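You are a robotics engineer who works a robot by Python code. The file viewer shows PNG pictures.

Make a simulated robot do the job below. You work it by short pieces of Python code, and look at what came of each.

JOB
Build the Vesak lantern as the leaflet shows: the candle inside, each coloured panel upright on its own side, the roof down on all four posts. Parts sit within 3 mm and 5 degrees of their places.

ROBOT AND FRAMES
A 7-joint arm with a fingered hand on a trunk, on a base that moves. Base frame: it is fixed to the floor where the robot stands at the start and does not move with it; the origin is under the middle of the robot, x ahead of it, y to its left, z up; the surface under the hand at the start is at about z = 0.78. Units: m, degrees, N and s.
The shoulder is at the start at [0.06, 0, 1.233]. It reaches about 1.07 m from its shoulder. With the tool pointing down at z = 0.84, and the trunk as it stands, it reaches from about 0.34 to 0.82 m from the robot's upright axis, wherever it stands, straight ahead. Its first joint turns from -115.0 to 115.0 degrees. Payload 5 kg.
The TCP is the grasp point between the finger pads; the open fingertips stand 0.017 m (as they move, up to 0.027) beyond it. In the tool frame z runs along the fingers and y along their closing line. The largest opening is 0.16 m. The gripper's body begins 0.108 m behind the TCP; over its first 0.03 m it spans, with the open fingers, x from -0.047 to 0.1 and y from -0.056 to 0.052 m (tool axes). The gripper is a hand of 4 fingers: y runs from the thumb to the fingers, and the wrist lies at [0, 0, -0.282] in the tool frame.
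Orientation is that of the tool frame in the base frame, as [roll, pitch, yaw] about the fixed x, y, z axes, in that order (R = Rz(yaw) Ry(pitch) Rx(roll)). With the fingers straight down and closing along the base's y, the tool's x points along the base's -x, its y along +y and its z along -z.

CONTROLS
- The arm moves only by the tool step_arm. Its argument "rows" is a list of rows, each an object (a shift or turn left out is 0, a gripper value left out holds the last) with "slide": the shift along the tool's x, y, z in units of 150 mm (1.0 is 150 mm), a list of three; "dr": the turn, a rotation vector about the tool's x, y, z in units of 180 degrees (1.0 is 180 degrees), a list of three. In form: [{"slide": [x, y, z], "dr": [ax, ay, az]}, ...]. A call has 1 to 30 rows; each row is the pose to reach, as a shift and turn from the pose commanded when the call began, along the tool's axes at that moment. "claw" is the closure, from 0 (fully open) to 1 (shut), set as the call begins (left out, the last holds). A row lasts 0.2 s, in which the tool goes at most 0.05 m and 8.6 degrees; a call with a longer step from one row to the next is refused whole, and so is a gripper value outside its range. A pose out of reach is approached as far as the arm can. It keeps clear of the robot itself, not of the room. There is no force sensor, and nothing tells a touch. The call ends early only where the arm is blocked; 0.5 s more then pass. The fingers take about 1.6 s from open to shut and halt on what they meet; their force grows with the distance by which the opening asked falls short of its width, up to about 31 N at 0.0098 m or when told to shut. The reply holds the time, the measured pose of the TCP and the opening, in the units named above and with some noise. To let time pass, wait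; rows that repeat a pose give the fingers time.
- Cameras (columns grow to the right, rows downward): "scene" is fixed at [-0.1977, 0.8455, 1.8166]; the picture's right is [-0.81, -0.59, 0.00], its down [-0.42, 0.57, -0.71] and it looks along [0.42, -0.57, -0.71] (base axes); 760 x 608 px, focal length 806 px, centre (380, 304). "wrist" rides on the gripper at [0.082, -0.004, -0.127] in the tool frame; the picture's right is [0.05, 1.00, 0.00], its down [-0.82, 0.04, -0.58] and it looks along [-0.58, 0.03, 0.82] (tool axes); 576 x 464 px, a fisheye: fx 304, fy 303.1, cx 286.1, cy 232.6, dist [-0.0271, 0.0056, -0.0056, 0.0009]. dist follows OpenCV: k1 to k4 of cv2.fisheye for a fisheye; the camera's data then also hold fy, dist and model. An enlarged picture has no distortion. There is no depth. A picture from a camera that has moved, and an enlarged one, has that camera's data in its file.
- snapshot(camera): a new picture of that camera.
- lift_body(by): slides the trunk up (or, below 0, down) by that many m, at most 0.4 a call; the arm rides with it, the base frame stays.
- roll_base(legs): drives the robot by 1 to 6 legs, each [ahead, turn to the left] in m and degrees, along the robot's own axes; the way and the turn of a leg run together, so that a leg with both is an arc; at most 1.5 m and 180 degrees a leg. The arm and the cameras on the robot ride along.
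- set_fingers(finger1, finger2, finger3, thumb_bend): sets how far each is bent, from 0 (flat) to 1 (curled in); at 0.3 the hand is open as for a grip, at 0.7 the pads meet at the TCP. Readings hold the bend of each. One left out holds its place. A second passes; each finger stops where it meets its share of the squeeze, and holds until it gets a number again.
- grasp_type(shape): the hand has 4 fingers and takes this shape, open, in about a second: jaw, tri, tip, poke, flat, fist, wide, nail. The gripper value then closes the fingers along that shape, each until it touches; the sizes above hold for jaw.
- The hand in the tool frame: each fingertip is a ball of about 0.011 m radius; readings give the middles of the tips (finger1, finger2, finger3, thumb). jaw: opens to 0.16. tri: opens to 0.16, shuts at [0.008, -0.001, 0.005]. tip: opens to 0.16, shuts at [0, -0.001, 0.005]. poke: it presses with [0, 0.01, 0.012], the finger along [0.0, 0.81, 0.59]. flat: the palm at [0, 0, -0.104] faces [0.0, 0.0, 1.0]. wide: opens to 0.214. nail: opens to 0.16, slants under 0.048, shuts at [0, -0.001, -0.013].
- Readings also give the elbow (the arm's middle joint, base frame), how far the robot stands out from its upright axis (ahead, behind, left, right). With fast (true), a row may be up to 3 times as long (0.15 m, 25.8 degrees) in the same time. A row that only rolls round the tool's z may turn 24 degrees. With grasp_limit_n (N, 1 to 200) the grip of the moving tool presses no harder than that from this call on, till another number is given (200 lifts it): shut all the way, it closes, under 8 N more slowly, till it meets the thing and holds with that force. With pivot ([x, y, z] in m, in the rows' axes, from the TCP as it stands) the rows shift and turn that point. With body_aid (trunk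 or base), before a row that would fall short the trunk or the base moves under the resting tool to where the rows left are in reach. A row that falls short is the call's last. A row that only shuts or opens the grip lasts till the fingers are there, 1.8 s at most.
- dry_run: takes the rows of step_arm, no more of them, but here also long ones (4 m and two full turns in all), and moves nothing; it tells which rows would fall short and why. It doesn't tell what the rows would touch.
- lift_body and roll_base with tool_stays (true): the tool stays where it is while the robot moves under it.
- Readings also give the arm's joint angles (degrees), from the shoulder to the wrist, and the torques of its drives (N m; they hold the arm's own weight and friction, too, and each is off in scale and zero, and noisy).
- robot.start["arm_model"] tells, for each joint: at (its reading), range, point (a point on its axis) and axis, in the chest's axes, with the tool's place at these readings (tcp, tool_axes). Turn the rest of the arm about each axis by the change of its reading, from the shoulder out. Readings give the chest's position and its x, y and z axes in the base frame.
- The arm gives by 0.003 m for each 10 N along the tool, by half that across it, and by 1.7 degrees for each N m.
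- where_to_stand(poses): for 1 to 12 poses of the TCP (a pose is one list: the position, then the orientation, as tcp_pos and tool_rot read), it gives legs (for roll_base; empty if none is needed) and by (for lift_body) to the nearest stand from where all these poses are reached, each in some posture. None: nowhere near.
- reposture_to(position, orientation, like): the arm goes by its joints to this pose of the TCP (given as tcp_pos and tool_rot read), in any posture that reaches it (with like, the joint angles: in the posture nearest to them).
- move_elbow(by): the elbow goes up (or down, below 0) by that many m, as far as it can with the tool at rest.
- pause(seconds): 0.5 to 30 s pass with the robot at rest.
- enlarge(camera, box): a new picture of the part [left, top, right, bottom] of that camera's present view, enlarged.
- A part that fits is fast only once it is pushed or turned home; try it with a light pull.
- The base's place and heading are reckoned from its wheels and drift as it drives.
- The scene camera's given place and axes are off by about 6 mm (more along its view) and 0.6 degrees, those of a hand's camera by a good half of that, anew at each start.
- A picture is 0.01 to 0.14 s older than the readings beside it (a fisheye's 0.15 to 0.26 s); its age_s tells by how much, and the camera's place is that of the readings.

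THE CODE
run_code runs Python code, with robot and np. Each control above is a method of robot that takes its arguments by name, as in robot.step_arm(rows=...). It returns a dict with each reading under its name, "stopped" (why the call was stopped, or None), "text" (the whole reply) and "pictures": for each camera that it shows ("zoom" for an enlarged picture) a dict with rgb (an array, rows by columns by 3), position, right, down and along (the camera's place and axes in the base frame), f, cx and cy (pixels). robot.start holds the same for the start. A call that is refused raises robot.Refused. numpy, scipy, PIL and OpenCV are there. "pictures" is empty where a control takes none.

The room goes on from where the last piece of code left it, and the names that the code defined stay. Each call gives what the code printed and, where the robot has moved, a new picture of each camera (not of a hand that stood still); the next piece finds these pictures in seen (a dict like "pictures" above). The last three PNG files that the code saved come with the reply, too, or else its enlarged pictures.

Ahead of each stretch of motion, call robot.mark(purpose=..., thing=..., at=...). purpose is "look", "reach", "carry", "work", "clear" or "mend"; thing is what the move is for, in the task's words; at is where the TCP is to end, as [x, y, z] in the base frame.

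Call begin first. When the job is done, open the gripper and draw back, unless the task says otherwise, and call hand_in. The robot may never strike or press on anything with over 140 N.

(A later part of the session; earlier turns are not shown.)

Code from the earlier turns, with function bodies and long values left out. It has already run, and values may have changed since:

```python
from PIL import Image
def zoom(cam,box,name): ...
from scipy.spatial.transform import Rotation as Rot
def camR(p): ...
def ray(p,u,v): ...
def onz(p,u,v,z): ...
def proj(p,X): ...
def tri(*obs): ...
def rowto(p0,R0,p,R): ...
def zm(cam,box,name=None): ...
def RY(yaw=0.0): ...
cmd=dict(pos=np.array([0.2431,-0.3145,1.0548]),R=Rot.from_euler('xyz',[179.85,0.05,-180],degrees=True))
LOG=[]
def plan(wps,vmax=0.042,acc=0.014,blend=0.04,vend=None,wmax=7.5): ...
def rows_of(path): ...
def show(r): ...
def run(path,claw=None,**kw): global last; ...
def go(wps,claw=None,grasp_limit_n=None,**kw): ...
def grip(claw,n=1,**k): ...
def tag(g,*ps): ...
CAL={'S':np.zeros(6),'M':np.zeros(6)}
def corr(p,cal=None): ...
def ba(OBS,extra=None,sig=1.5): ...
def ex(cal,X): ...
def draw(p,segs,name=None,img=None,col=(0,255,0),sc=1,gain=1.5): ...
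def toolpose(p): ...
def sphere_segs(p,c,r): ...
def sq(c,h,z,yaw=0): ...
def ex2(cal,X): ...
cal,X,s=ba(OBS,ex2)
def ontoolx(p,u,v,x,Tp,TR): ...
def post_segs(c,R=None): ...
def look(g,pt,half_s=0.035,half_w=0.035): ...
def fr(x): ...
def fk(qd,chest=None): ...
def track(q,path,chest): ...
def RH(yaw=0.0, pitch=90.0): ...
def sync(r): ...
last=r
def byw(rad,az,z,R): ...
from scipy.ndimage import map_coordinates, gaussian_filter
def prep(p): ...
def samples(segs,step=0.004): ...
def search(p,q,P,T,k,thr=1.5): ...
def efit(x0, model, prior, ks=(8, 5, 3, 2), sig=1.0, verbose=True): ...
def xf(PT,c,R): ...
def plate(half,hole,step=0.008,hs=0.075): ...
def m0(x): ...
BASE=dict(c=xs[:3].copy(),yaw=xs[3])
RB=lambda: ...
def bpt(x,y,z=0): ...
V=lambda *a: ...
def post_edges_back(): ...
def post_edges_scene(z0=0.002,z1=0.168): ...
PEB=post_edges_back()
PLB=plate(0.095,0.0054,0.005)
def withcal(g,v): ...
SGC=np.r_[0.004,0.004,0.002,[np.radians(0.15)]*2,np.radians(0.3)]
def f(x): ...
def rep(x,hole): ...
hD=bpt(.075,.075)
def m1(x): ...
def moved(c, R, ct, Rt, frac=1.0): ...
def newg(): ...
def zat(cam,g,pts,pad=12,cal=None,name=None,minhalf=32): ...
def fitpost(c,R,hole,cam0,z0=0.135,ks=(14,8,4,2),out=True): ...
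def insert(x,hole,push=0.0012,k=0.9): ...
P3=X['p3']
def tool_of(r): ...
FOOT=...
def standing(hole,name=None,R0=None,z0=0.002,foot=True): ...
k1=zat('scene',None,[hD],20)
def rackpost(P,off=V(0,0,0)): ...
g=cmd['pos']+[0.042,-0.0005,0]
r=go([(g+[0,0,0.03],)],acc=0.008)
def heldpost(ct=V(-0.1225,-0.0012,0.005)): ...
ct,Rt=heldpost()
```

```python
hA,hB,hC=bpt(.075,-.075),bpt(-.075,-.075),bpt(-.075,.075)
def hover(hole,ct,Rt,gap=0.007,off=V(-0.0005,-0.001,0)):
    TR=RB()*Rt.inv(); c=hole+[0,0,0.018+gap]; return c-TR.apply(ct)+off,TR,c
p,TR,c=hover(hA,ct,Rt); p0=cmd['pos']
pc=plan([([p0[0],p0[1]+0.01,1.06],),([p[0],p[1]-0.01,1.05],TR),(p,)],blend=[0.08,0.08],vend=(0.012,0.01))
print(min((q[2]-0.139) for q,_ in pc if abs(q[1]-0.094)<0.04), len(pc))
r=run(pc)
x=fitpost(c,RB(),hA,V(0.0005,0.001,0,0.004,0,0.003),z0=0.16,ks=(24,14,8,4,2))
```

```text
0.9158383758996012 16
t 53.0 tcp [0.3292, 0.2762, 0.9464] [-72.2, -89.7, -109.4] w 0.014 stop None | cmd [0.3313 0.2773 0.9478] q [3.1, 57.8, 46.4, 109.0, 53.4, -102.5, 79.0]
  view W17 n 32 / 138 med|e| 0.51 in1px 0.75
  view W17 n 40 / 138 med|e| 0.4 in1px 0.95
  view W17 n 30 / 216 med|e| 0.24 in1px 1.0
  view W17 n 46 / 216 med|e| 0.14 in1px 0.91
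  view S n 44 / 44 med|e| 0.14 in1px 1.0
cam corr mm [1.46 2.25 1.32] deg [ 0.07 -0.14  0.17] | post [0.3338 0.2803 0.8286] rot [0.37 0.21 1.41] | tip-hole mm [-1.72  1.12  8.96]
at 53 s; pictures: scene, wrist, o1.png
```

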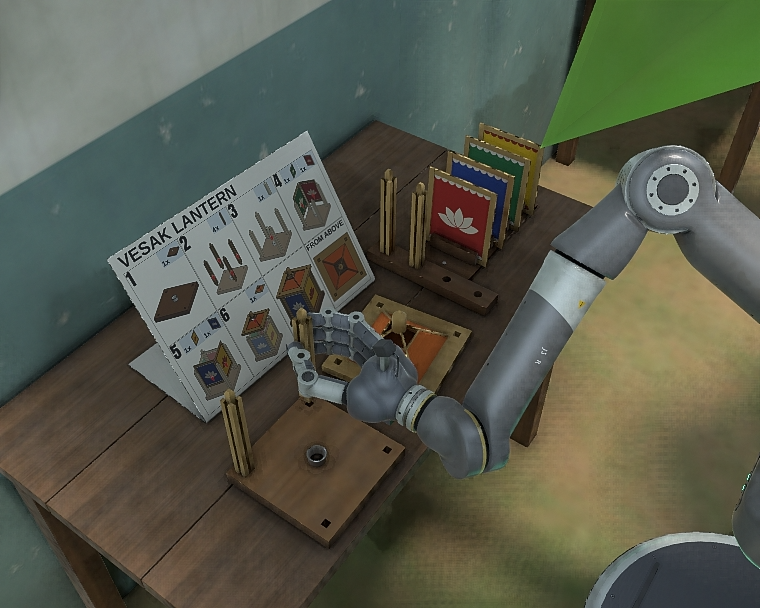

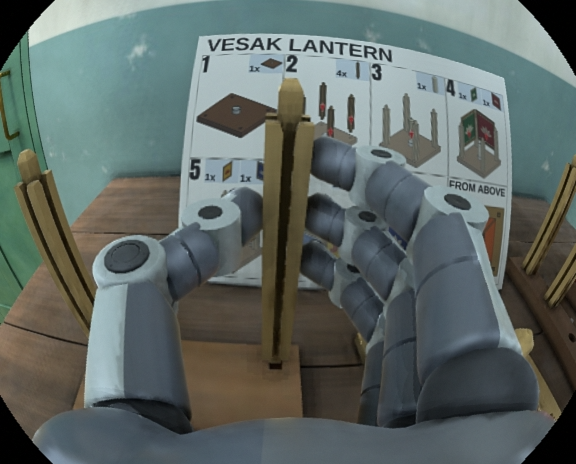

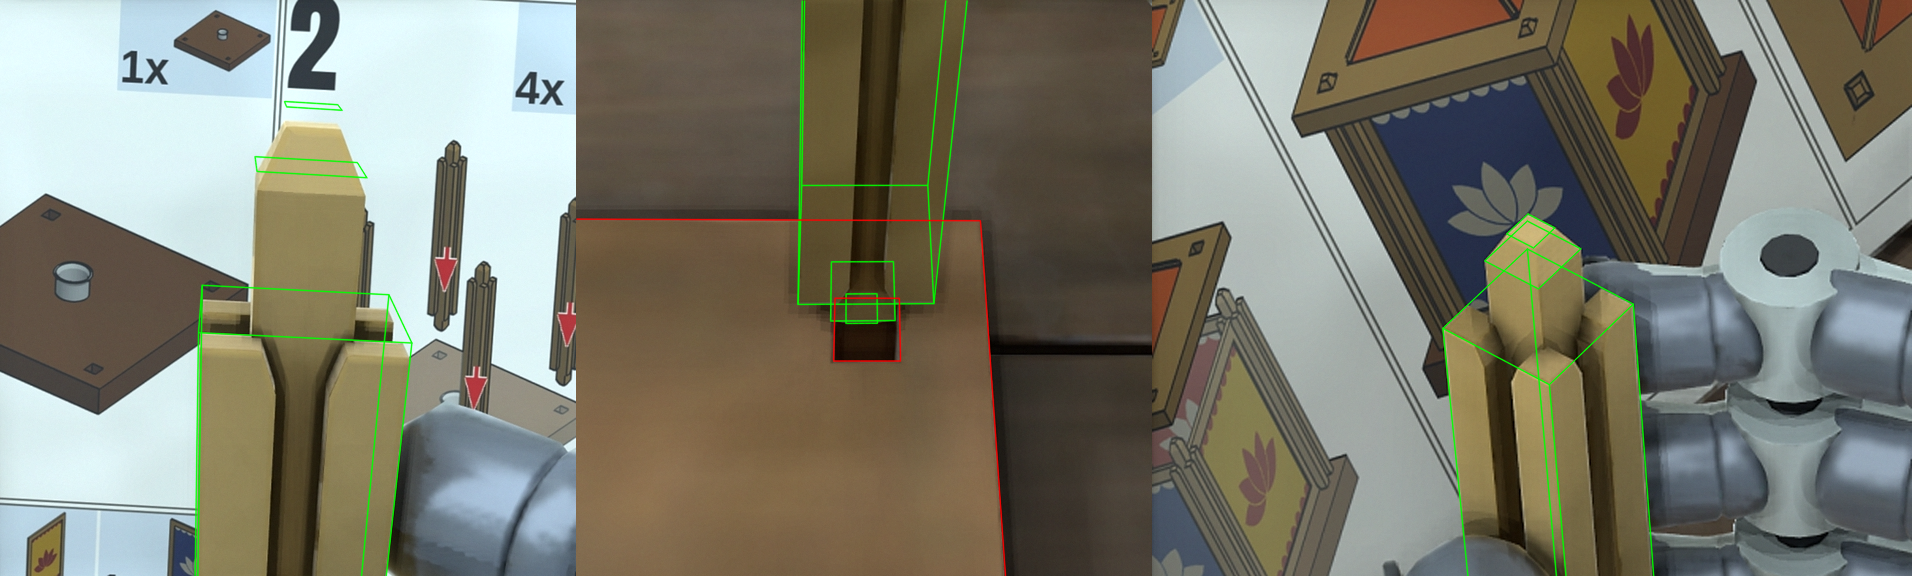

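```python
def attach(p,cal,c,R):
    # pose (c,R) as seen with the uncorrected view -> same pose relative to the corrected camera
    v=cal[p['g']]; c0=dict(cal); c0.pop(p['g']); o=corr(p,c0)['position']; dR=Rot.from_rotvec(v[3:])
    return o+v[:3]+dR.apply(c-o),dR*R
def fitheld(ct,Rt,hole,cam0,z0=0.16):
    g=newg();Tp,TR=tool_of(last);c=Tp+TR.apply(ct);R=TR*Rt;cal=withcal(g,cam0)
    A=zat('wrist',g,[c+R.apply([0,0,.188]),c+R.apply([0,0,.15])],18)
    B=zat('wrist',g,[c+R.apply([0,0,0.03]),hole,hole+[-0.02,0,0]],20)
    C=zat('wrist',g,[hole+[0.09,0.06,0],hole+[0.09,-0.06,0],hole+[-0.04,-0.08,0],hole+[-0.04,0.08,0]],5)
    cw,Rw=attach(A,cal,c,R)
    S=zat('scene',g,[cw+Rw.apply([0,0,.188]),cw+Rw.apply([0,0,z0])],20)
    PES=post_edges_scene(z0); Pb=xf(PLB,BASE['c'],RB())
    def pose(x):
        cc=withcal(g,x[:6]); return (cc,)+attach(A,cc,c+x[6:9],Rot.from_rotvec(x[9:12])*R)
    def m(x,full=True):
        cc,cw,Rw=pose(x);Pp=xf(PEB,cw,Rw)
        o=[(p,corr(p,cc),*Pb) for p in(B,C)]+[(S,corr(S),*xf(PES,cw,Rw))]
        return o+([(p,corr(p,cc),*Pp) for p in(A,B)] if full else [])
    x=np.r_[cam0,np.zeros(6)]
    pr=lambda x,k:np.r_[(x[:6]-cam0)/SGC*[2,2,1,1,1,1],x[6:9]/(0.001*k),x[9:12]/(0.008*k)]
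    x,_=efit(x,lambda x:m(x,False),lambda x:pr(x,0.01),ks=(14,8),verbose=False)
    x,_=efit(x,m,lambda x:pr(x,1),ks=(6,3,2)); cc,cw,Rw=pose(x); CAL[g]=x[:6]
    xo=np.r_[x[:6],cw,Rw.as_rotvec()]; rep(xo,hole); print('  shift in grip mm',(x[6:9]*1e3).round(1),np.degrees(x[9:]).round(2))
    sg=post_segs(cw,Rw); sb=sq(hole,0.0054,hole[2],np.degrees(BASE['yaw']))+sq(BASE['c'],0.095,hole[2],np.degrees(BASE['yaw']))
    Image.fromarray(np.hstack([draw(A,sg),draw(B,sb,img=draw(B,sg),col=(255,0,0)),draw(S,sg)[:576]])).save('o1.png')
    return xo
x=fitheld(ct,Rt,hA,x[:6])
```

```text
view W18 n 31 / 216 med|e| 0.28 in1px 0.97
  view W18 n 43 / 216 med|e| 0.18 in1px 0.93
  view S n 44 / 44 med|e| 0.12 in1px 1.0
  view W18 n 49 / 138 med|e| 0.36 in1px 0.92
  view W18 n 38 / 138 med|e| 0.2 in1px 0.89
cam corr mm [1.06 1.48 1.99] deg [ 0.24 -0.14  0.24] | post [0.3343 0.2802 0.8276] rot [0.56 0.24 1.37] | tip-hole mm [-1.17  1.12  8.  ]
  shift in grip mm [ 0.6 -0.   0.2] [0.22 0.08 0.27]
at 53 s; pictures: o1.png
```

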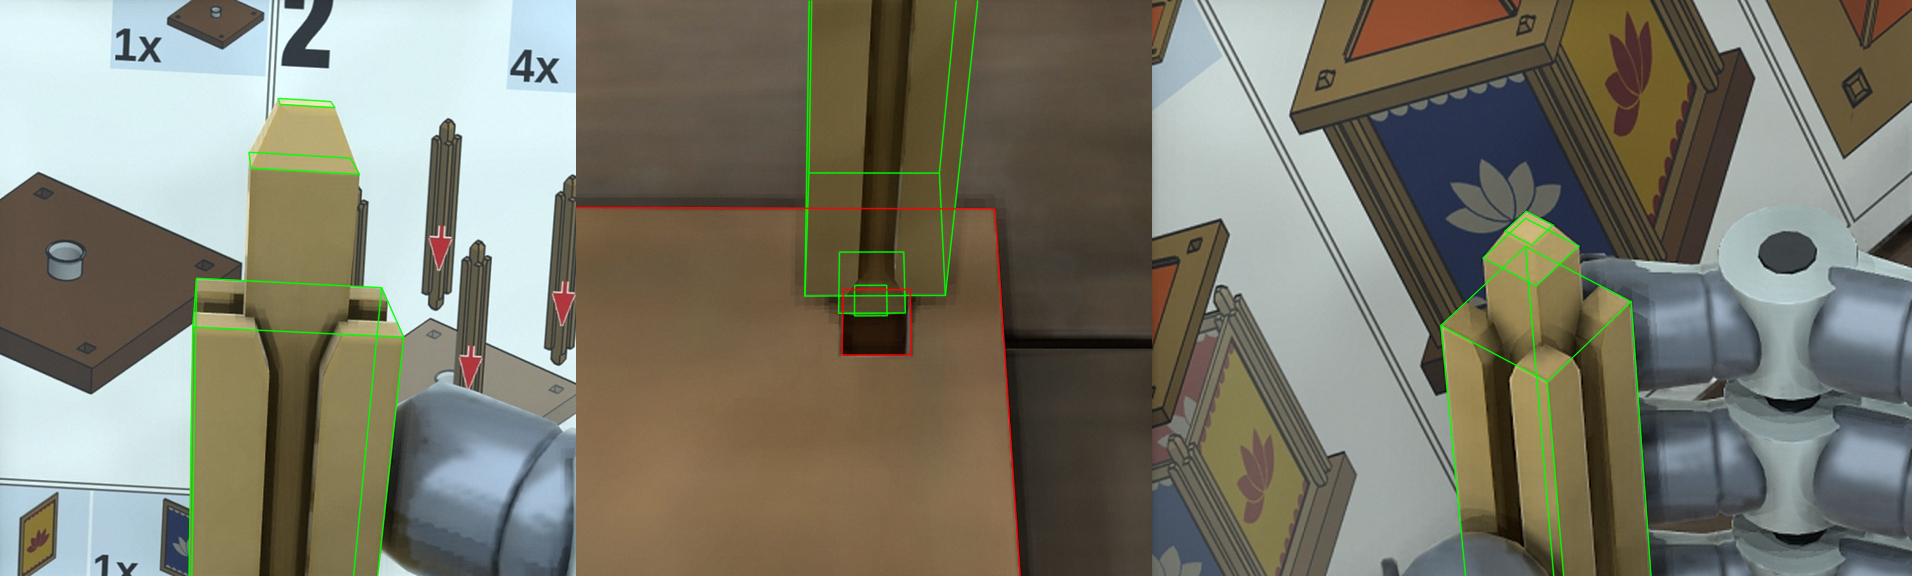

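```python
def insert(x,hole,push=0.0012,k=0.9):
    R=Rot.from_rotvec(x[9:12]); tip=x[6:9]+R.apply([0,0,-0.018]); e=(hole-tip); d=x[8]-hole[2]+push
    dR=Rot.from_rotvec((RB()*R.inv()).as_rotvec()*0.7)
    p=tip+dR.apply(cmd['pos']-tip)+[k*e[0],k*e[1],0]; Rn=dR*cmd['R']; gap=max(-e[2],0)
    z0=min(gap*0.4,0.006); n=int(np.ceil((d-z0)/0.0045))
    return run([(p-[0,0,z],Rn) for z in np.linspace(z0,d,n+1)])
t0=last['joint torques']
r=insert(x,hA); print(t0,r['joint torques'],r['fingertips'])
x=fitheld(ct,Rt,hA,x[:6])
```

```text
t 54.6 tcp [0.3298, 0.2764, 0.923] [7.4, -89.4, 170.5] w 0.014 stop None | cmd [0.3319 0.2772 0.9207] q [2.3, 61.3, 45.5, 107.5, 52.7, -105.2, 80.2]
[0.34, -21.41, 10.97, -8.16, -1.1, -1.22, -0.03] [-0.02, -18.56, 9.26, -7.22, -0.42, -0.5, 0.05] [[0.0306, 0.0185, 0.0062], [0.0002, 0.0181, 0.0063], [-0.0299, 0.0164, 0.0061], [0.0001, -0.0208, 0.0034]]
  view W19 n 17 / 216 med|e| 0.18 in1px 1.0
  view W19 n 36 / 216 med|e| 0.25 in1px 0.97
  view S n 44 / 44 med|e| 0.18 in1px 0.95
  view W19 n 35 / 138 med|e| 0.29 in1px 0.89
  view W19 n 37 / 138 med|e| 0.28 in1px 0.95
cam corr mm [2.36 1.28 1.28] deg [ 0.23 -0.06  0.34] | post [0.3355 0.279  0.8034] rot [0.18 0.43 0.77] | tip-hole mm [ -0.05  -0.19 -16.29]
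  shift in grip mm [-0.9 -0.6  0.2] [0.22 0.68 0.08]
at 55 s; pictures: scene, wrist, o1.png
```

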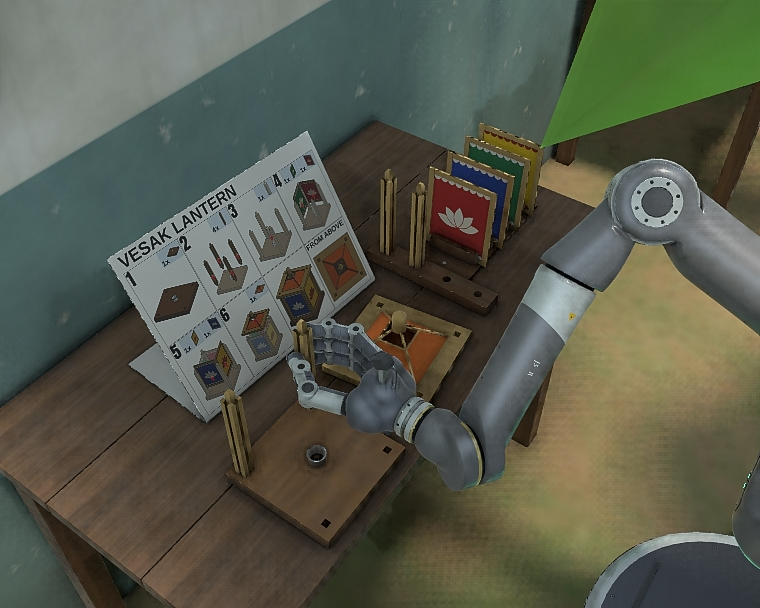

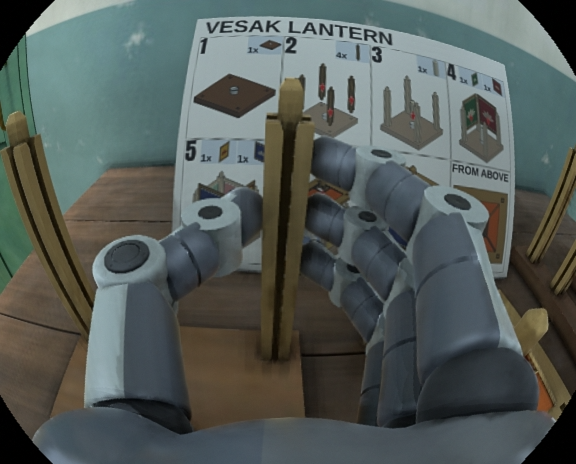

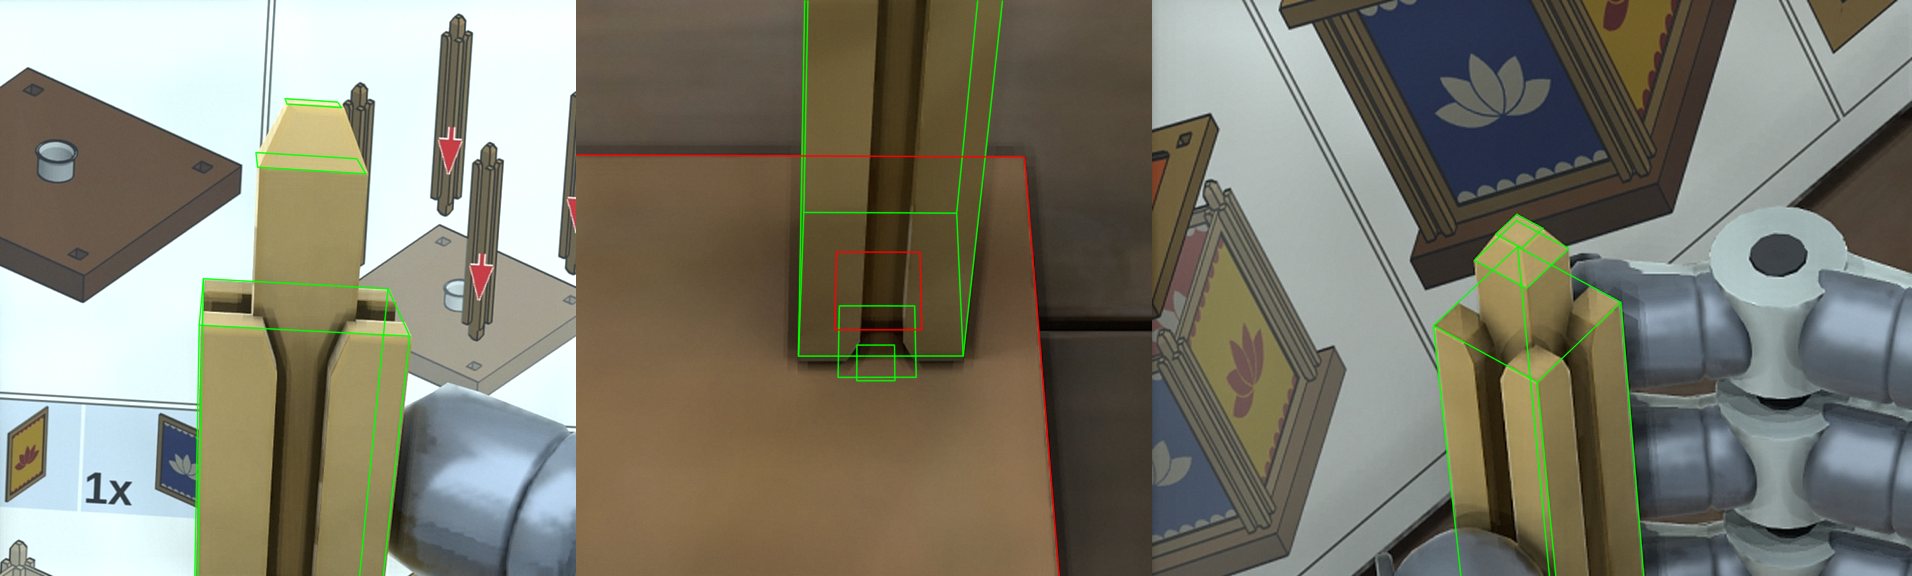

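```python
r=run([(cmd['pos']-[0,0,0.002],cmd['R'])]*2); print(r['joint torques'],r['fingertips'])
x=fitheld(ct,Rt,hA,x[:6])
```

```text
t 55.4 tcp [0.3309, 0.2769, 0.9191] [5.3, -89.4, 172.7] w 0.0139 stop None | cmd [0.3319 0.2772 0.9187] q [2.1, 61.7, 45.3, 107.3, 52.6, -105.4, 80.4]
[-0.3, -19.86, 10.25, -7.64, -0.7, -0.76, -0.02] [[0.0306, 0.0185, 0.0062], [0.0, 0.0166, 0.0066], [-0.0299, 0.0164, 0.0061], [-0.0001, -0.0193, 0.004]]
  view W20 n 20 / 216 med|e| 0.16 in1px 0.85
  view W20 n 35 / 216 med|e| 0.2 in1px 0.89
  view S n 15 / 44 med|e| 0.36 in1px 0.93
  view W20 n 9 / 138 med|e| 0.24 in1px 0.78
  view W20 n 17 / 138 med|e| 0.18 in1px 1.0
cam corr mm [1.52 0.98 0.84] deg [0.34 0.   0.43] | post [0.3366 0.2804 0.7991] rot [ 0.03 -0.36  1.27] | tip-hole mm [  1.25   1.09 -20.57]
  shift in grip mm [ 0.1 -0.1  0.4] [-0.05 -0.17  0.39]
at 55 s; pictures: scene, wrist, o1.png
```

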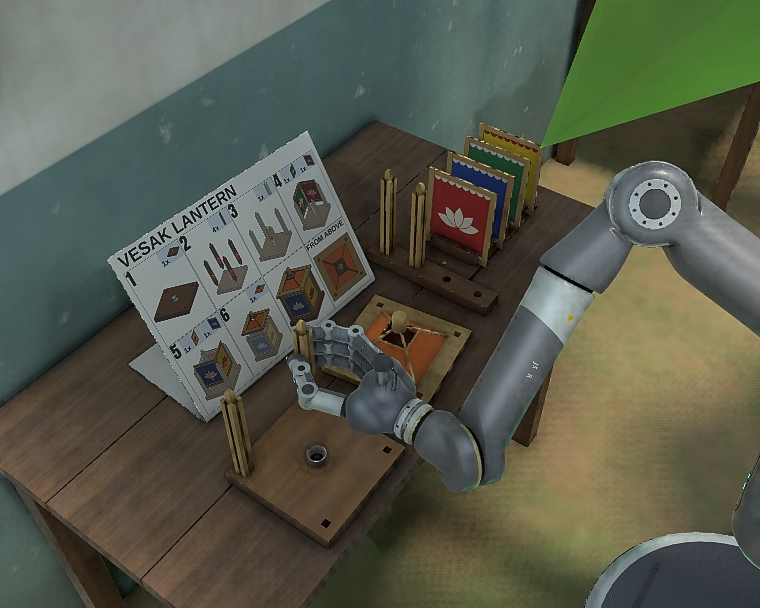

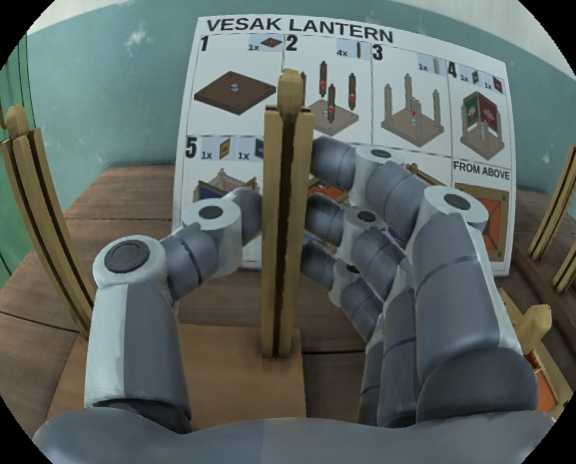

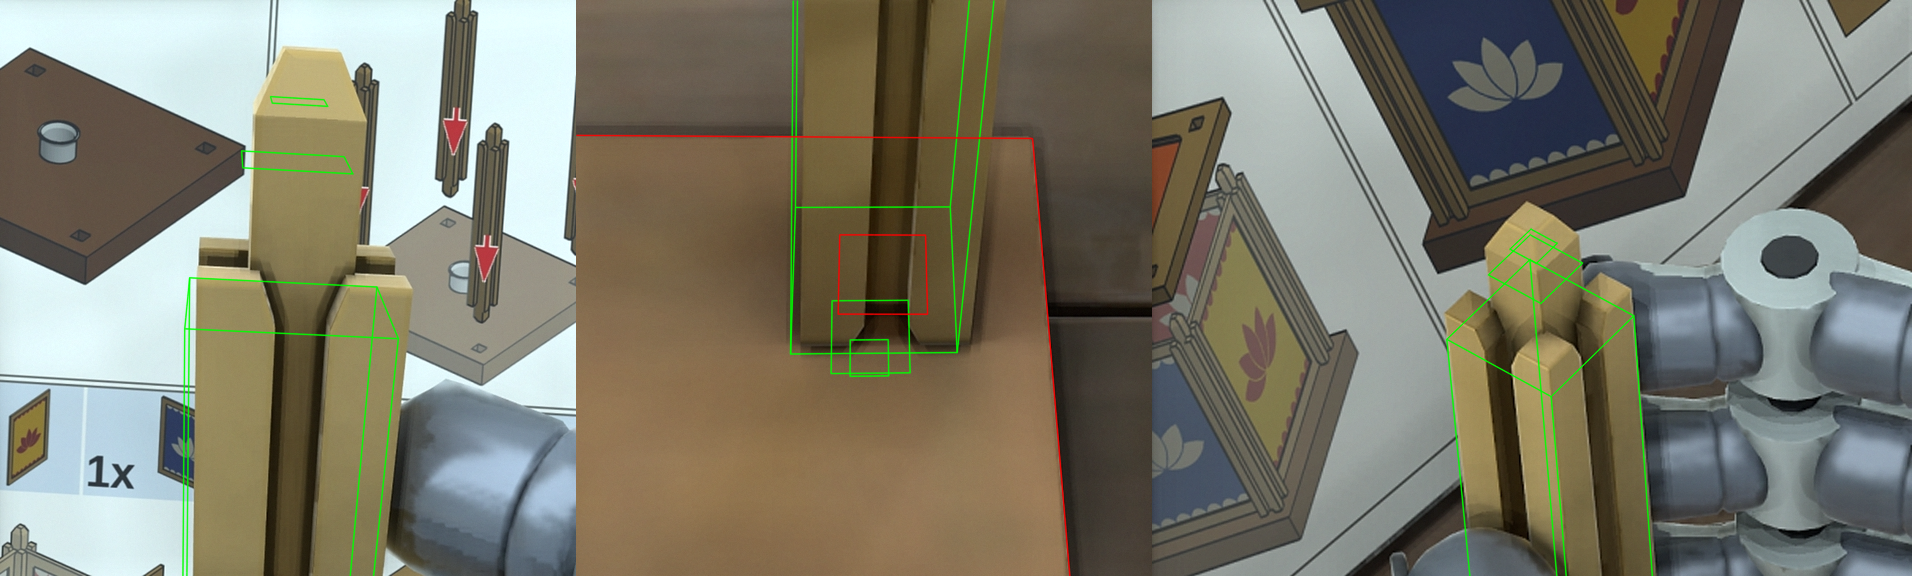

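```python
robot.mark(purpose='clear',thing='second post',at=[0.27,0.277,0.93])
r=grip(0.72)
p0=cmd['pos'].copy(); P2=X['p2']
pre=V(P2[0]-0.05,P2[1]-0.0025,0.925)
pc=plan([(p0+[-0.07,0,0.012],),([0.245,0.09,0.965],RH(0.6)),([0.255,pre[1],0.93],),(pre,)],blend=[0.04,0.1,0.04])
robot.mark(purpose='reach',thing='third post',at=[P2[0]-0.008,pre[1],0.925])
r=run(pc)
xA=standing(hA,'o2.png')
dv,x=rackpost(P2,V(-0.004,-0.0018,-0.003))
```

```text
t 56.7 tcp [0.3319, 0.2777, 0.9194] [5.7, -89.5, 172.3] w 0.0418 stop None | cmd [0.3319 0.2772 0.9187] q [2.1, 61.8, 45.3, 107.3, 52.6, -105.4, 80.5]
t 60.1 tcp [0.3294, -0.091, 0.9227] [-2.2, -89.9, -177.4] w 0.042 stop None | cmd [ 0.329  -0.0894  0.925 ] q [37.0, 47.2, 27.2, 122.2, 6.0, -84.0, 99.9]
  view S n 187 / 188 med|e| 0.16 in1px 0.99
foot-hole mm [-0.1 -0.1  0.9] rot [-0.11  0.08  0.99] top off mm [0.1 0.3]
  view W21 n 26 / 138 med|e| 0.37 in1px 0.96
  view W21 n 9 / 138 med|e| 0.53 in1px 0.67
post [ 0.3742 -0.0874  0.8009] rot [0.42 0.09 1.18] at grip height [ 0.3744 -0.0883  0.9219] in tool [-0.0009 -0.0024  0.045 ]
at 60 s; pictures: scene, wrist, o2.png, o1.png
```

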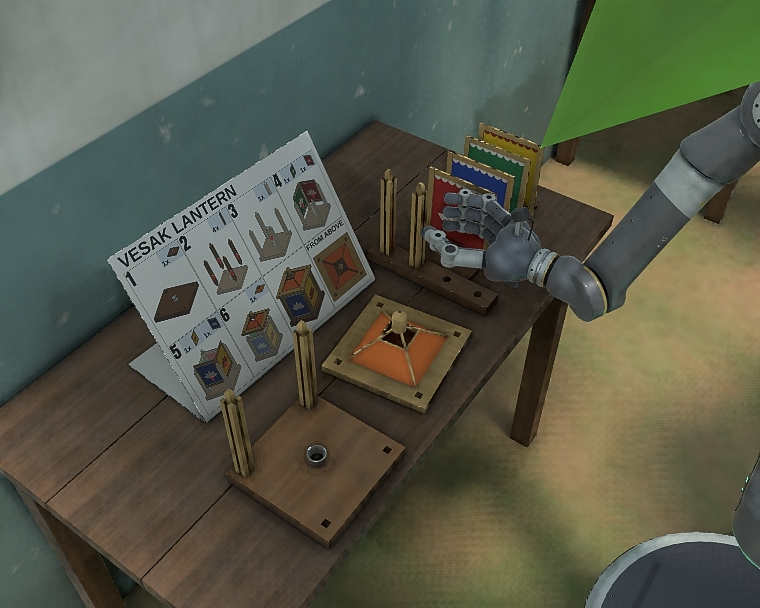

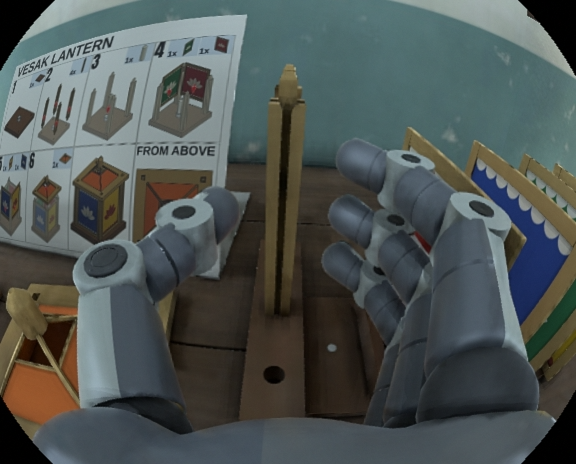

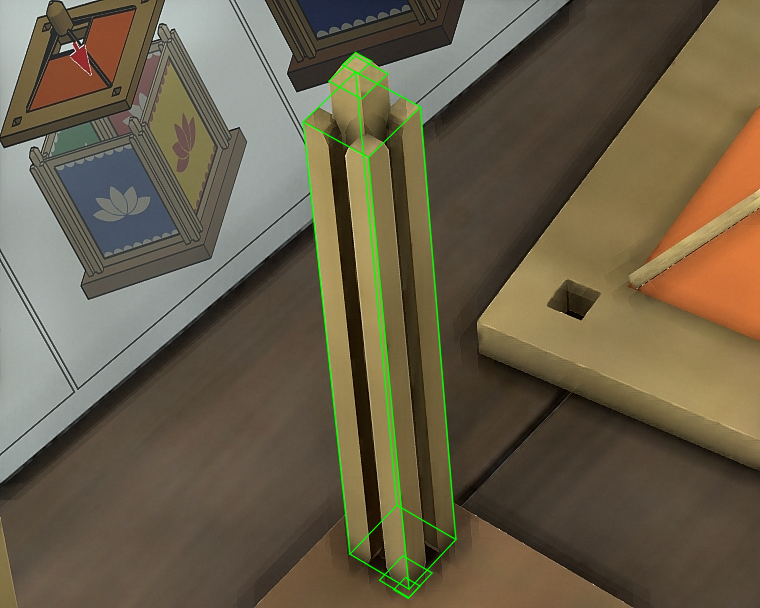

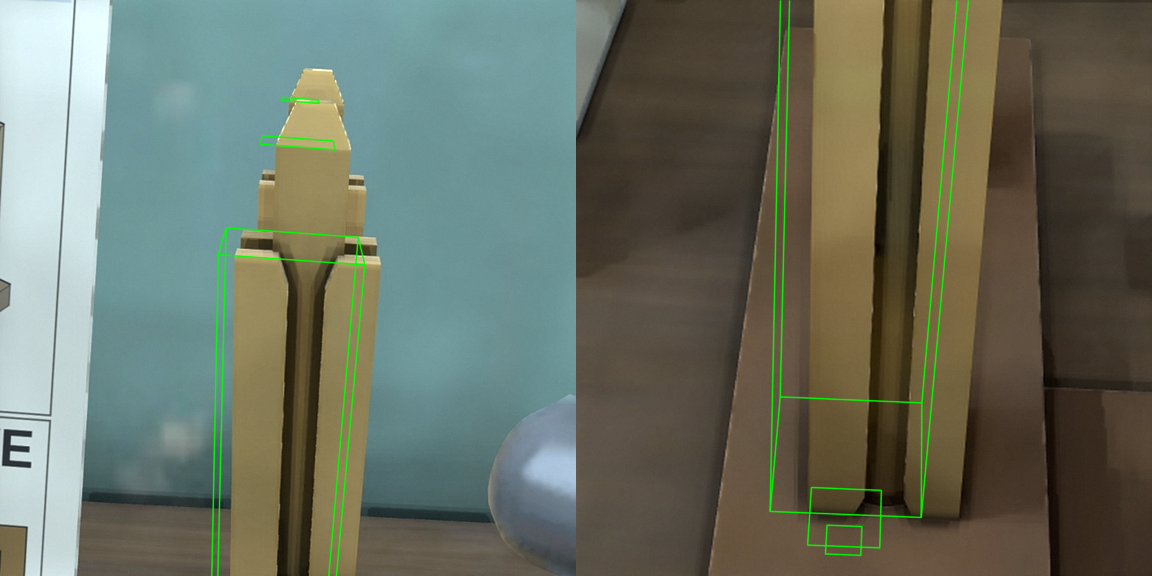

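```python
dv,x=rackpost(P2,V(-0.004,-0.0045,-0.003))
Tp,TR=tool_of(last); e=TR.inv().apply(dv); print(e)
if abs(e[1])<0.003 and 0.04<e[2]<0.052:
    g=cmd['pos']+TR.apply([0,e[1]+0.001,e[2]-0.0045])
    r=go([(g,)],acc=0.01)
    r=grip(1.0,n=1,grasp_limit_n=11); print(r['fingertips'])
    robot.mark(purpose='carry',thing='third post',at=[0.18,0.426,0.922])
    r=go([(g+[0,0,0.03],)],acc=0.008); print(r['fingertips'])
    ct,Rt=heldpost(V(-0.120,-0.001,0.0035))
```

```text
view W22 n 57 / 138 med|e| 0.26 in1px 1.0
  view W22 n 51 / 138 med|e| 0.42 in1px 1.0
post [ 0.3746 -0.0926  0.801 ] rot [-0.53 -0.11  0.08] at grip height [ 0.3744 -0.0915  0.922 ] in tool [-0.0008  0.0008  0.045 ]
[-0.0008  0.0008  0.045 ]
t 61.4 tcp [0.3674, -0.0922, 0.9239] [9.0, -90.0, 171.4] w 0.042 stop None | cmd [ 0.3695 -0.0909  0.9251] q [34.5, 49.2, 26.7, 115.4, 4.9, -78.6, 98.7]
t 63.1 tcp [0.3673, -0.0919, 0.9238] [-18.4, -89.9, -161.2] w 0.0141 stop None | cmd [ 0.3695 -0.0909  0.9251] q [34.5, 49.2, 26.7, 115.4, 4.9, -78.7, 98.7]
[[0.0296, 0.0191, 0.0069], [0.0, 0.0192, 0.0072], [-0.03, 0.0194, 0.0062], [-0.0002, -0.0185, 0.0042]]
t 64.2 tcp [0.3684, -0.091, 0.9542] [-179.8, -90.0, 0.5] w 0.014 stop None | cmd [ 0.3695 -0.0909  0.9551] q [34.1, 44.7, 26.4, 116.6, 5.2, -75.7, 99.6]
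[[0.0296, 0.0191, 0.0069], [0.0, 0.0192, 0.0072], [-0.03, 0.0194, 0.0062], [-0.0002, -0.0185, 0.0042]]
  view W23 n 28 / 138 med|e| 0.16 in1px 0.93
  view W23 n 38 / 138 med|e| 0.07 in1px 1.0
held: foot in tool [-0.1205  0.0012  0.0025] rot dev [-0.46  0.39  1.71]
at 64 s; pictures: scene, wrist, o1.png, o2.png
```

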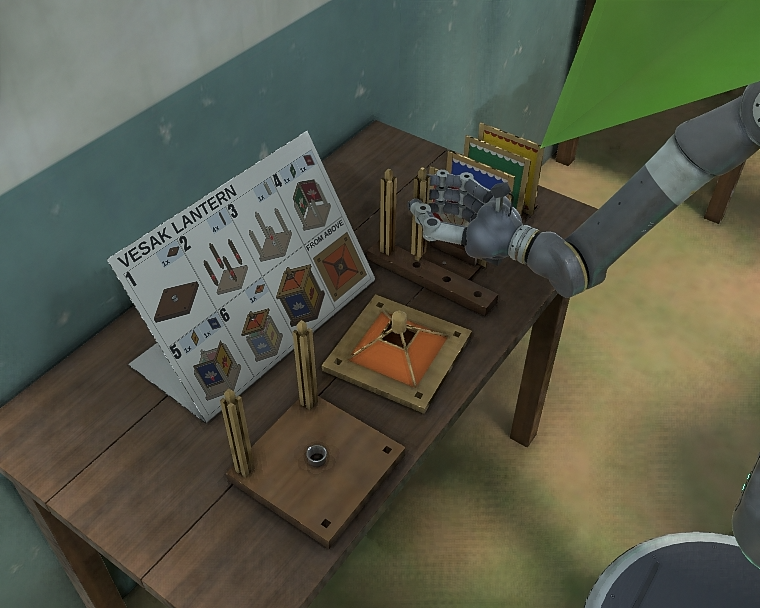

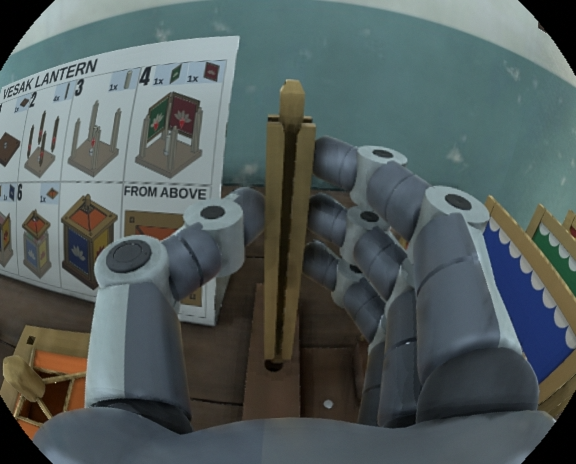

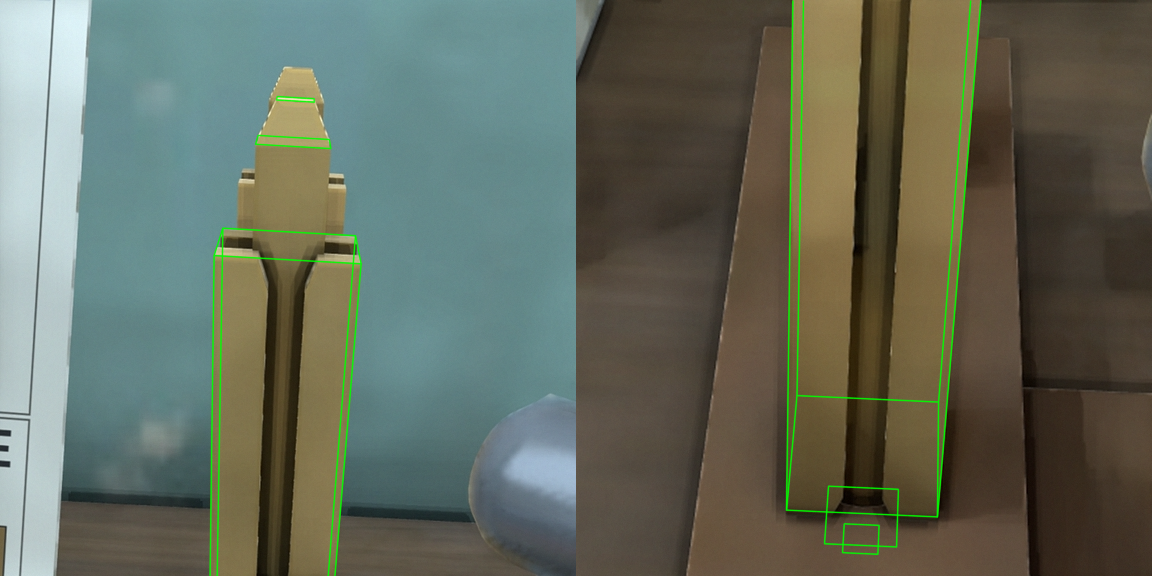

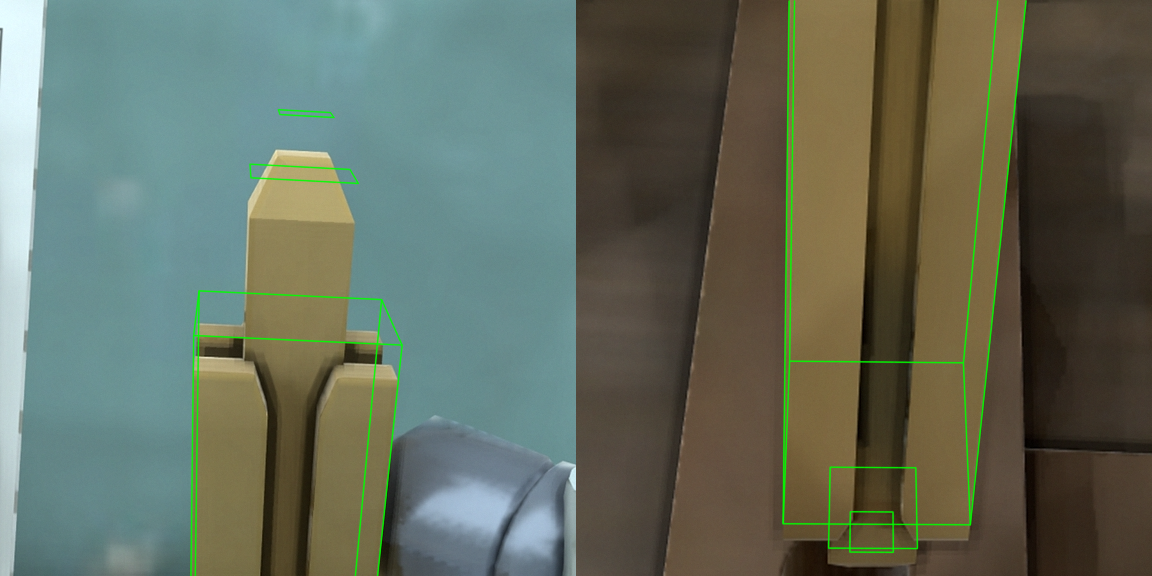

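```python
def gscore(p,q,P,T,s=2.0):
    key='gr%g'%s
    if key not in p:
        im=np.sqrt(p['rgb'].astype(float)+4)*16
        p[key]=(gaussian_filter(im,(s,s,0),order=(0,1,0)),gaussian_filter(im,(s,s,0),order=(1,0,0)))
    gx,gy=p[key];H,W=gx.shape[:2]
    uv=proj(q,P);t=proj(q,P+T*1e-4)-uv;t/=np.linalg.norm(t,axis=1)[:,None]+1e-12
    ok=(uv[:,0]>1)&(uv[:,0]<W-2)&(uv[:,1]>1)&(uv[:,1]<H-2)
    u=uv[ok].astype(int);t=t[ok]
    g=np.linalg.norm(-gx[u[:,1],u[:,0]]*t[:,1:2]+gy[u[:,1],u[:,0]]*t[:,0:1],axis=1)
    return np.sqrt(g+1e-9).sum()
def coarse(views,PT,c,R,rng=(0.004,0.004,0.005),st=0.0007,s=3.0):
    qs=[corr(p) for p in views];P,T=xf(PT,c,R);best=(-1,None)
    ax=[np.arange(-r,r+1e-9,st) if r>0 else [0] for r in rng]
    for dx in ax[0]:
        for dy in ax[1]:
            for dz in ax[2]:
                d=V(dx,dy,dz);sc=sum(gscore(p,q,P+d,T,s) for p,q in zip(views,qs))
                if sc>best[0]: best=(sc,d)
    return c+best[1]
def heldpost(ct=V(-0.122,-0.0005,0.0035)):
    g=newg(); Tp,TR=tool_of(last); c=Tp+TR.apply(ct); R0=TR*RH(0).inv()
    A=zat('wrist',g,[c+[0,0,.188],c+[0,0,.15]],18); B=zat('wrist',g,[c,c+[0,0,.05]],18)
    R1=Rot.from_euler('xyz',[-0.3,0.3,2],degrees=True)*R0
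    c=coarse([A,B],PEB,c,R1,(0.003,0.003,0.005))
    x0=np.r_[c,R1.as_rotvec()]
    def m(x):
        Pp=xf(PEB,x[:3],Rot.from_rotvec(x[3:])); return [(p,corr(p),*Pp) for p in (A,B)]
    x,sd=efit(x0,m,lambda x:(x-x0)/[.003,.003,.003,.02,.01,.03],ks=(10,6,3,2))
    R=Rot.from_rotvec(x[3:]); sg=post_segs(x[:3],R); Image.fromarray(np.hstack([draw(A,sg),draw(B,sg)])).save('o2.png')
    ct=TR.inv().apply(x[:3]-Tp); Rt=TR.inv()*R
    print('held: foot in tool',ct,'rot dev',np.degrees((R*R0.inv()).as_rotvec()).round(2))
    return ct,Rt
ct,Rt=heldpost()
p,TR,c=hover(hC,ct,Rt,gap=0.006,off=V(0,-0.0015,-0.0005)); p0=cmd['pos']
pc=plan([([p0[0]-0.01,p0[1]+0.005,1.055],),([0.185,0.19,1.05],TR),([p[0],p[1]-0.005,1.01],TR),(p,)],blend=[0.07,0.1,0.05],vend=(0.012,0.01))
print([(q.round(3).tolist()) for q,_ in pc])
print(robot.dry_run(rows=rows_of(pc))['text'].split('\n')[0])
```

```text
view W24 n 48 / 138 med|e| 0.27 in1px 0.98
  view W24 n 48 / 138 med|e| 0.09 in1px 1.0
held: foot in tool [-0.1239  0.001   0.0027] rot dev [-0.41  0.45  2.11]
[[0.369, -0.091, 0.962], [0.367, -0.09, 0.983], [0.363, -0.087, 1.016], [0.347, -0.066, 1.046], [0.326, -0.032, 1.054], [0.304, 0.003, 1.053], [0.282, 0.037, 1.053], [0.26, 0.072, 1.052], [0.238, 0.107, 1.052], [0.218, 0.143, 1.05], [0.202, 0.181, 1.047], [0.191, 0.22, 1.043], [0.185, 0.26, 1.038], [0.183, 0.301, 1.031], [0.182, 0.341, 1.024], [0.181, 0.381, 1.017], [0.18, 0.416, 0.998], [0.18, 0.424, 0.971], [0.18, 0.425, 0.956], [0.18, 0.426, 0.949]]
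every row is in reach
at 64 s; pictures: scene, wrist, o2.png
```

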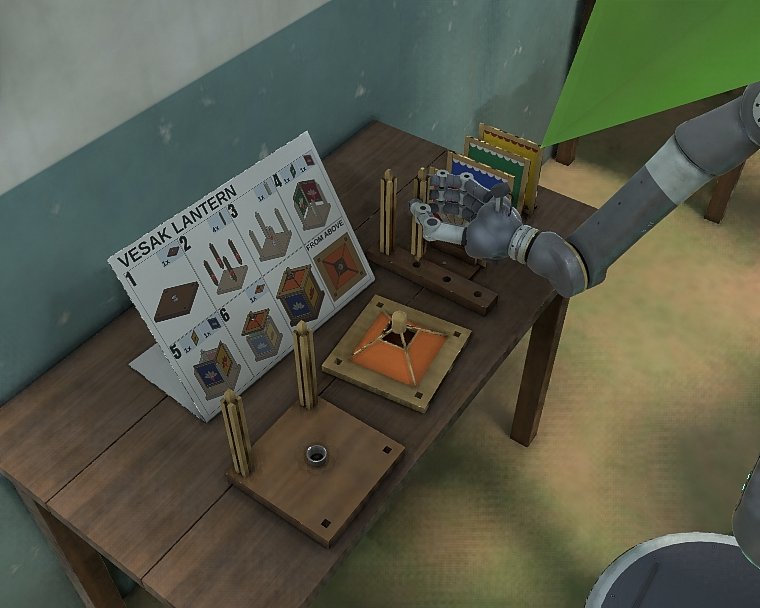

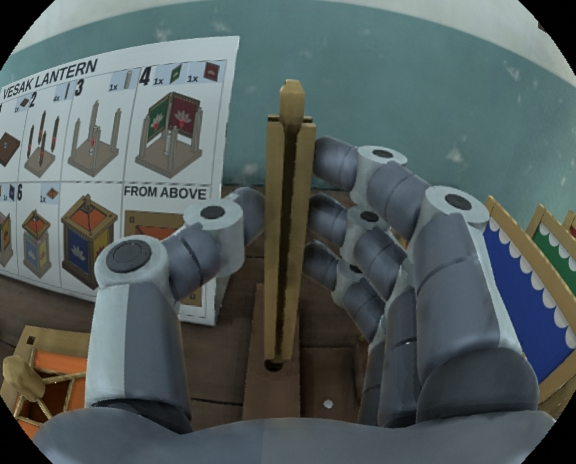

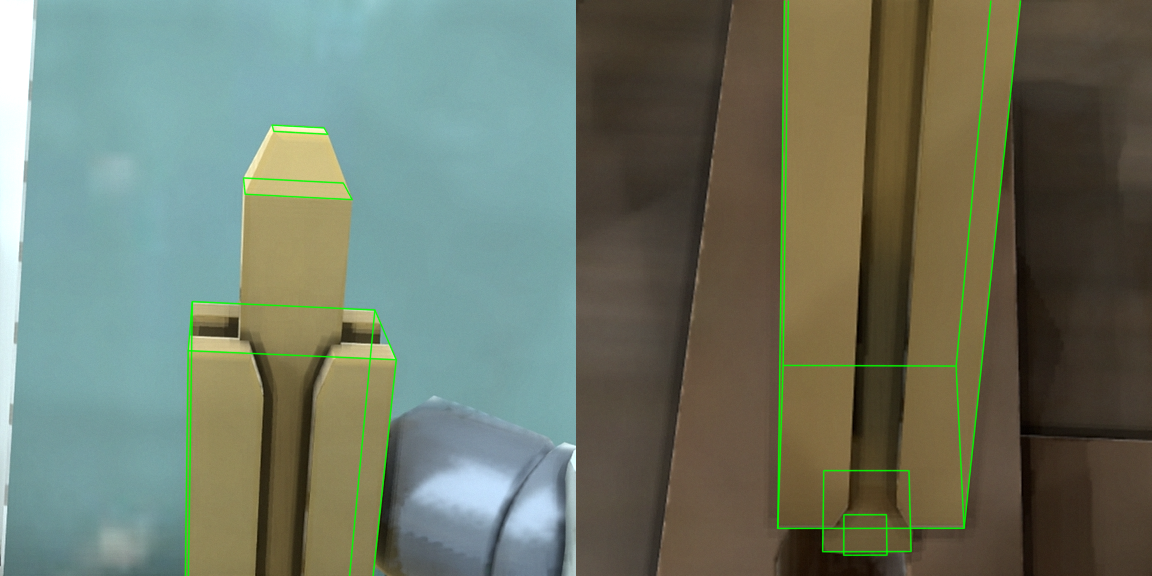

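```python
r=run(pc)
x=fitheld(ct,Rt,hC,V(0.0012,0.0013,0.001,0.004,0,0.004))
```

```text
t 68.5 tcp [0.179, 0.4253, 0.9498] [-44.2, -89.3, -137.2] w 0.0137 stop None | cmd [0.1798 0.426  0.949 ] q [-24.9, 54.7, 41.0, 108.6, 84.6, -121.9, 93.3]
  view W25 n 45 / 216 med|e| 0.44 in1px 0.93
  view W25 n 89 / 216 med|e| 0.25 in1px 0.91
  view S n 17 / 44 med|e| 0.24 in1px 1.0
  view W25 n 25 / 138 med|e| 0.12 in1px 1.0
  view W25 n 38 / 138 med|e| 0.33 in1px 0.95
cam corr mm [ 1.37 -0.06  0.62] deg [ 0.21 -0.03  0.17] | post [0.1849 0.4254 0.8264] rot [0.21 0.1  0.87] | tip-hole mm [ 1.41 -1.82  6.73]
  shift in grip mm [ 0.7 -0.9 -0.2] [-0.07  0.19 -0.02]
at 69 s; pictures: scene, wrist, o1.png
```

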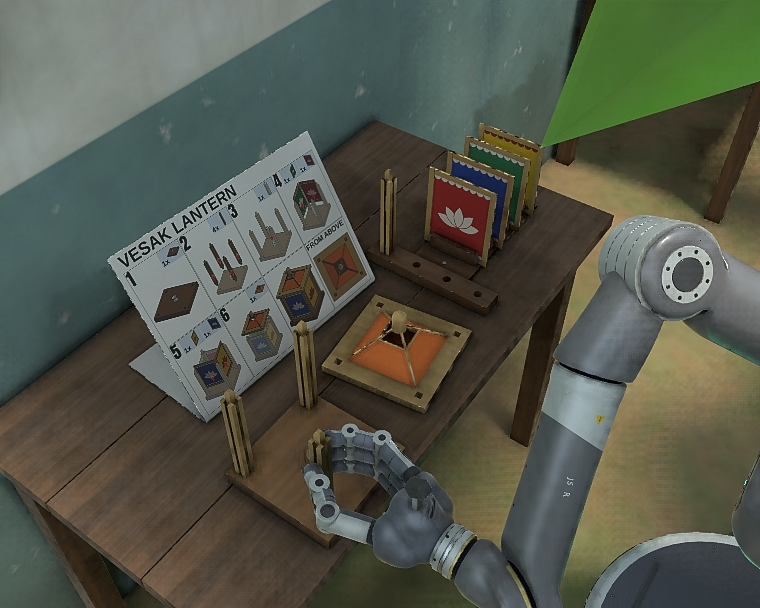

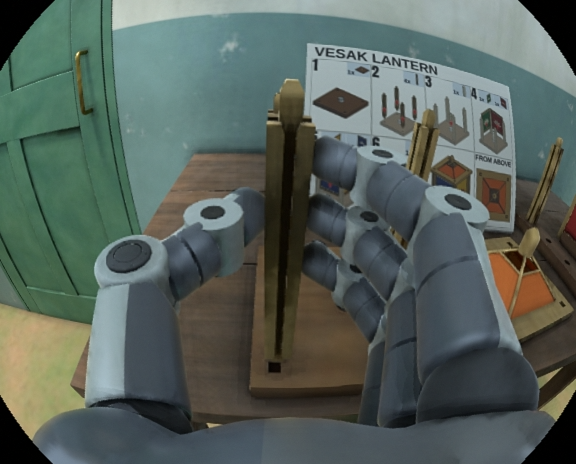

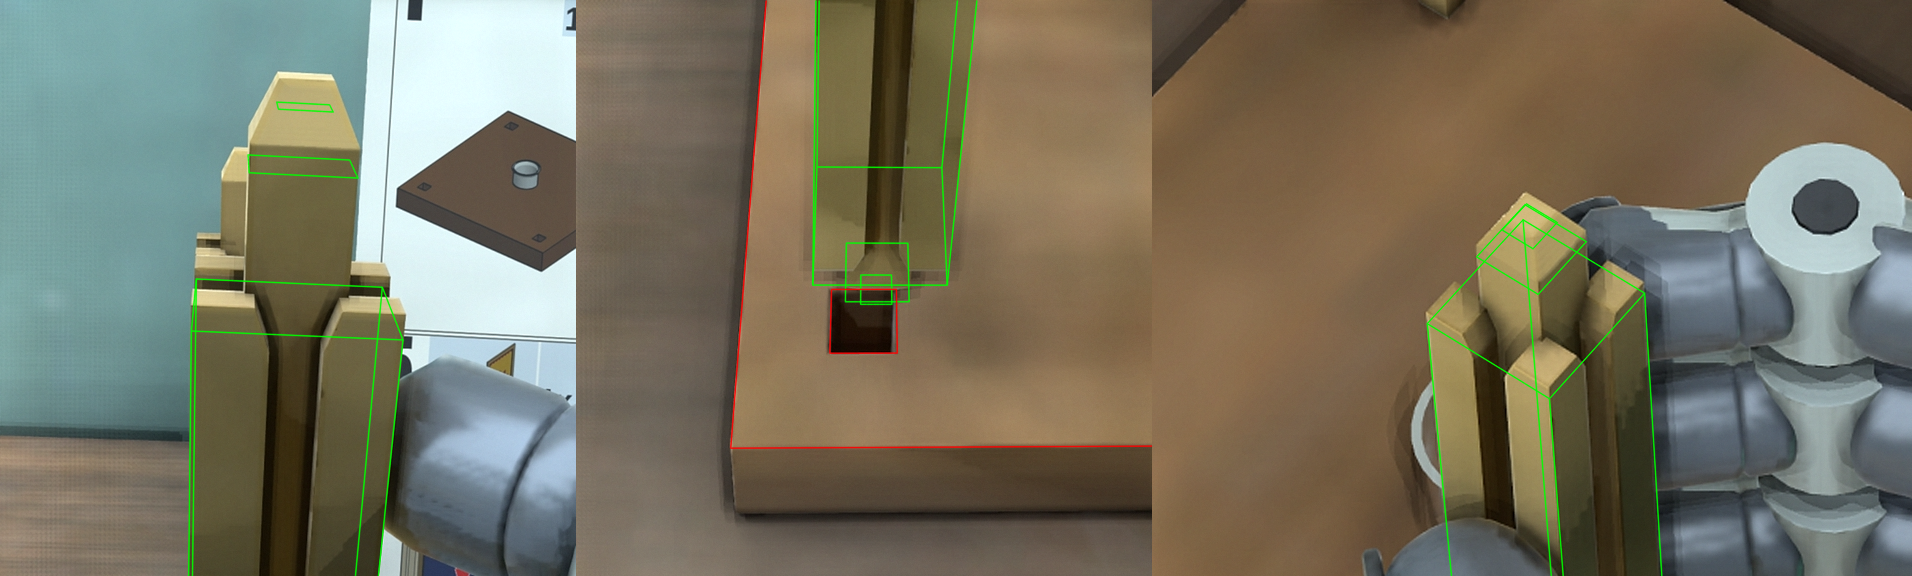

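```python
ms=[];mr=[]
for _,_,rr in LOG:
    p=rr.get('pictures',{}).get('wrist')
    if p is None: continue
    Tp,TR=tool_of(rr); ms.append(TR.inv().apply(p['position']-Tp)); mr.append(TR.inv()*Rot.from_matrix(camR(p)))
ms=np.array(ms); print(len(ms),np.median(ms,0),ms.std(0))
MR=Rot.concatenate(mr).mean(); MP=np.median(ms,0); print(np.degrees(np.array([(m*MR.inv()).as_rotvec() for m in mr]).std(0)))
def tool_now():
    p=robot.snapshot(camera='wrist')['pictures']['wrist']; TR=Rot.from_matrix(camR(p))*MR.inv(); return np.array(p['position'])-TR.apply(MP),TR
print(tool_now()[0],last['tcp_pos'])
tool_of_reading=tool_of
tool_of=lambda r:tool_now()
ct,Rt=heldpost()
x=fitheld(ct,Rt,hC,x[:6])
```

```text
numpy/_core/fromnumeric.py:3860: RuntimeWarning: Mean of empty slice.
  return _methods._mean(a, axis=axis, dtype=dtype,
numpy/_core/_methods.py:144: RuntimeWarning: invalid value encountered in scalar divide
  ret = ret.dtype.type(ret / rcount)
numpy/_core/_methods.py:222: RuntimeWarning: Degrees of freedom <= 0 for slice
  ret = _var(a, axis=axis, dtype=dtype, out=out, ddof=ddof,
numpy/_core/_methods.py:180: RuntimeWarning: invalid value encountered in divide
  arrmean = um.true_divide(arrmean, div, out=arrmean,
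numpy/_core/_methods.py:214: RuntimeWarning: invalid value encountered in scalar divide
  ret = ret.dtype.type(ret / rcount)
0 nan nan
Traceback (most recent call last):
  File "code54", line 8, in <module>
    MR=Rot.concatenate(mr).mean(); MP=np.median(ms,0); print(np.degrees(np.array([(m*MR.inv()).as_rotvec() for m in mr]).std(0)))
       ~~~~~~~~~~~~~~~^^^^
ValueError: need at least one array to concatenate
at 69 s; pictures: none, as the robot has not moved
```

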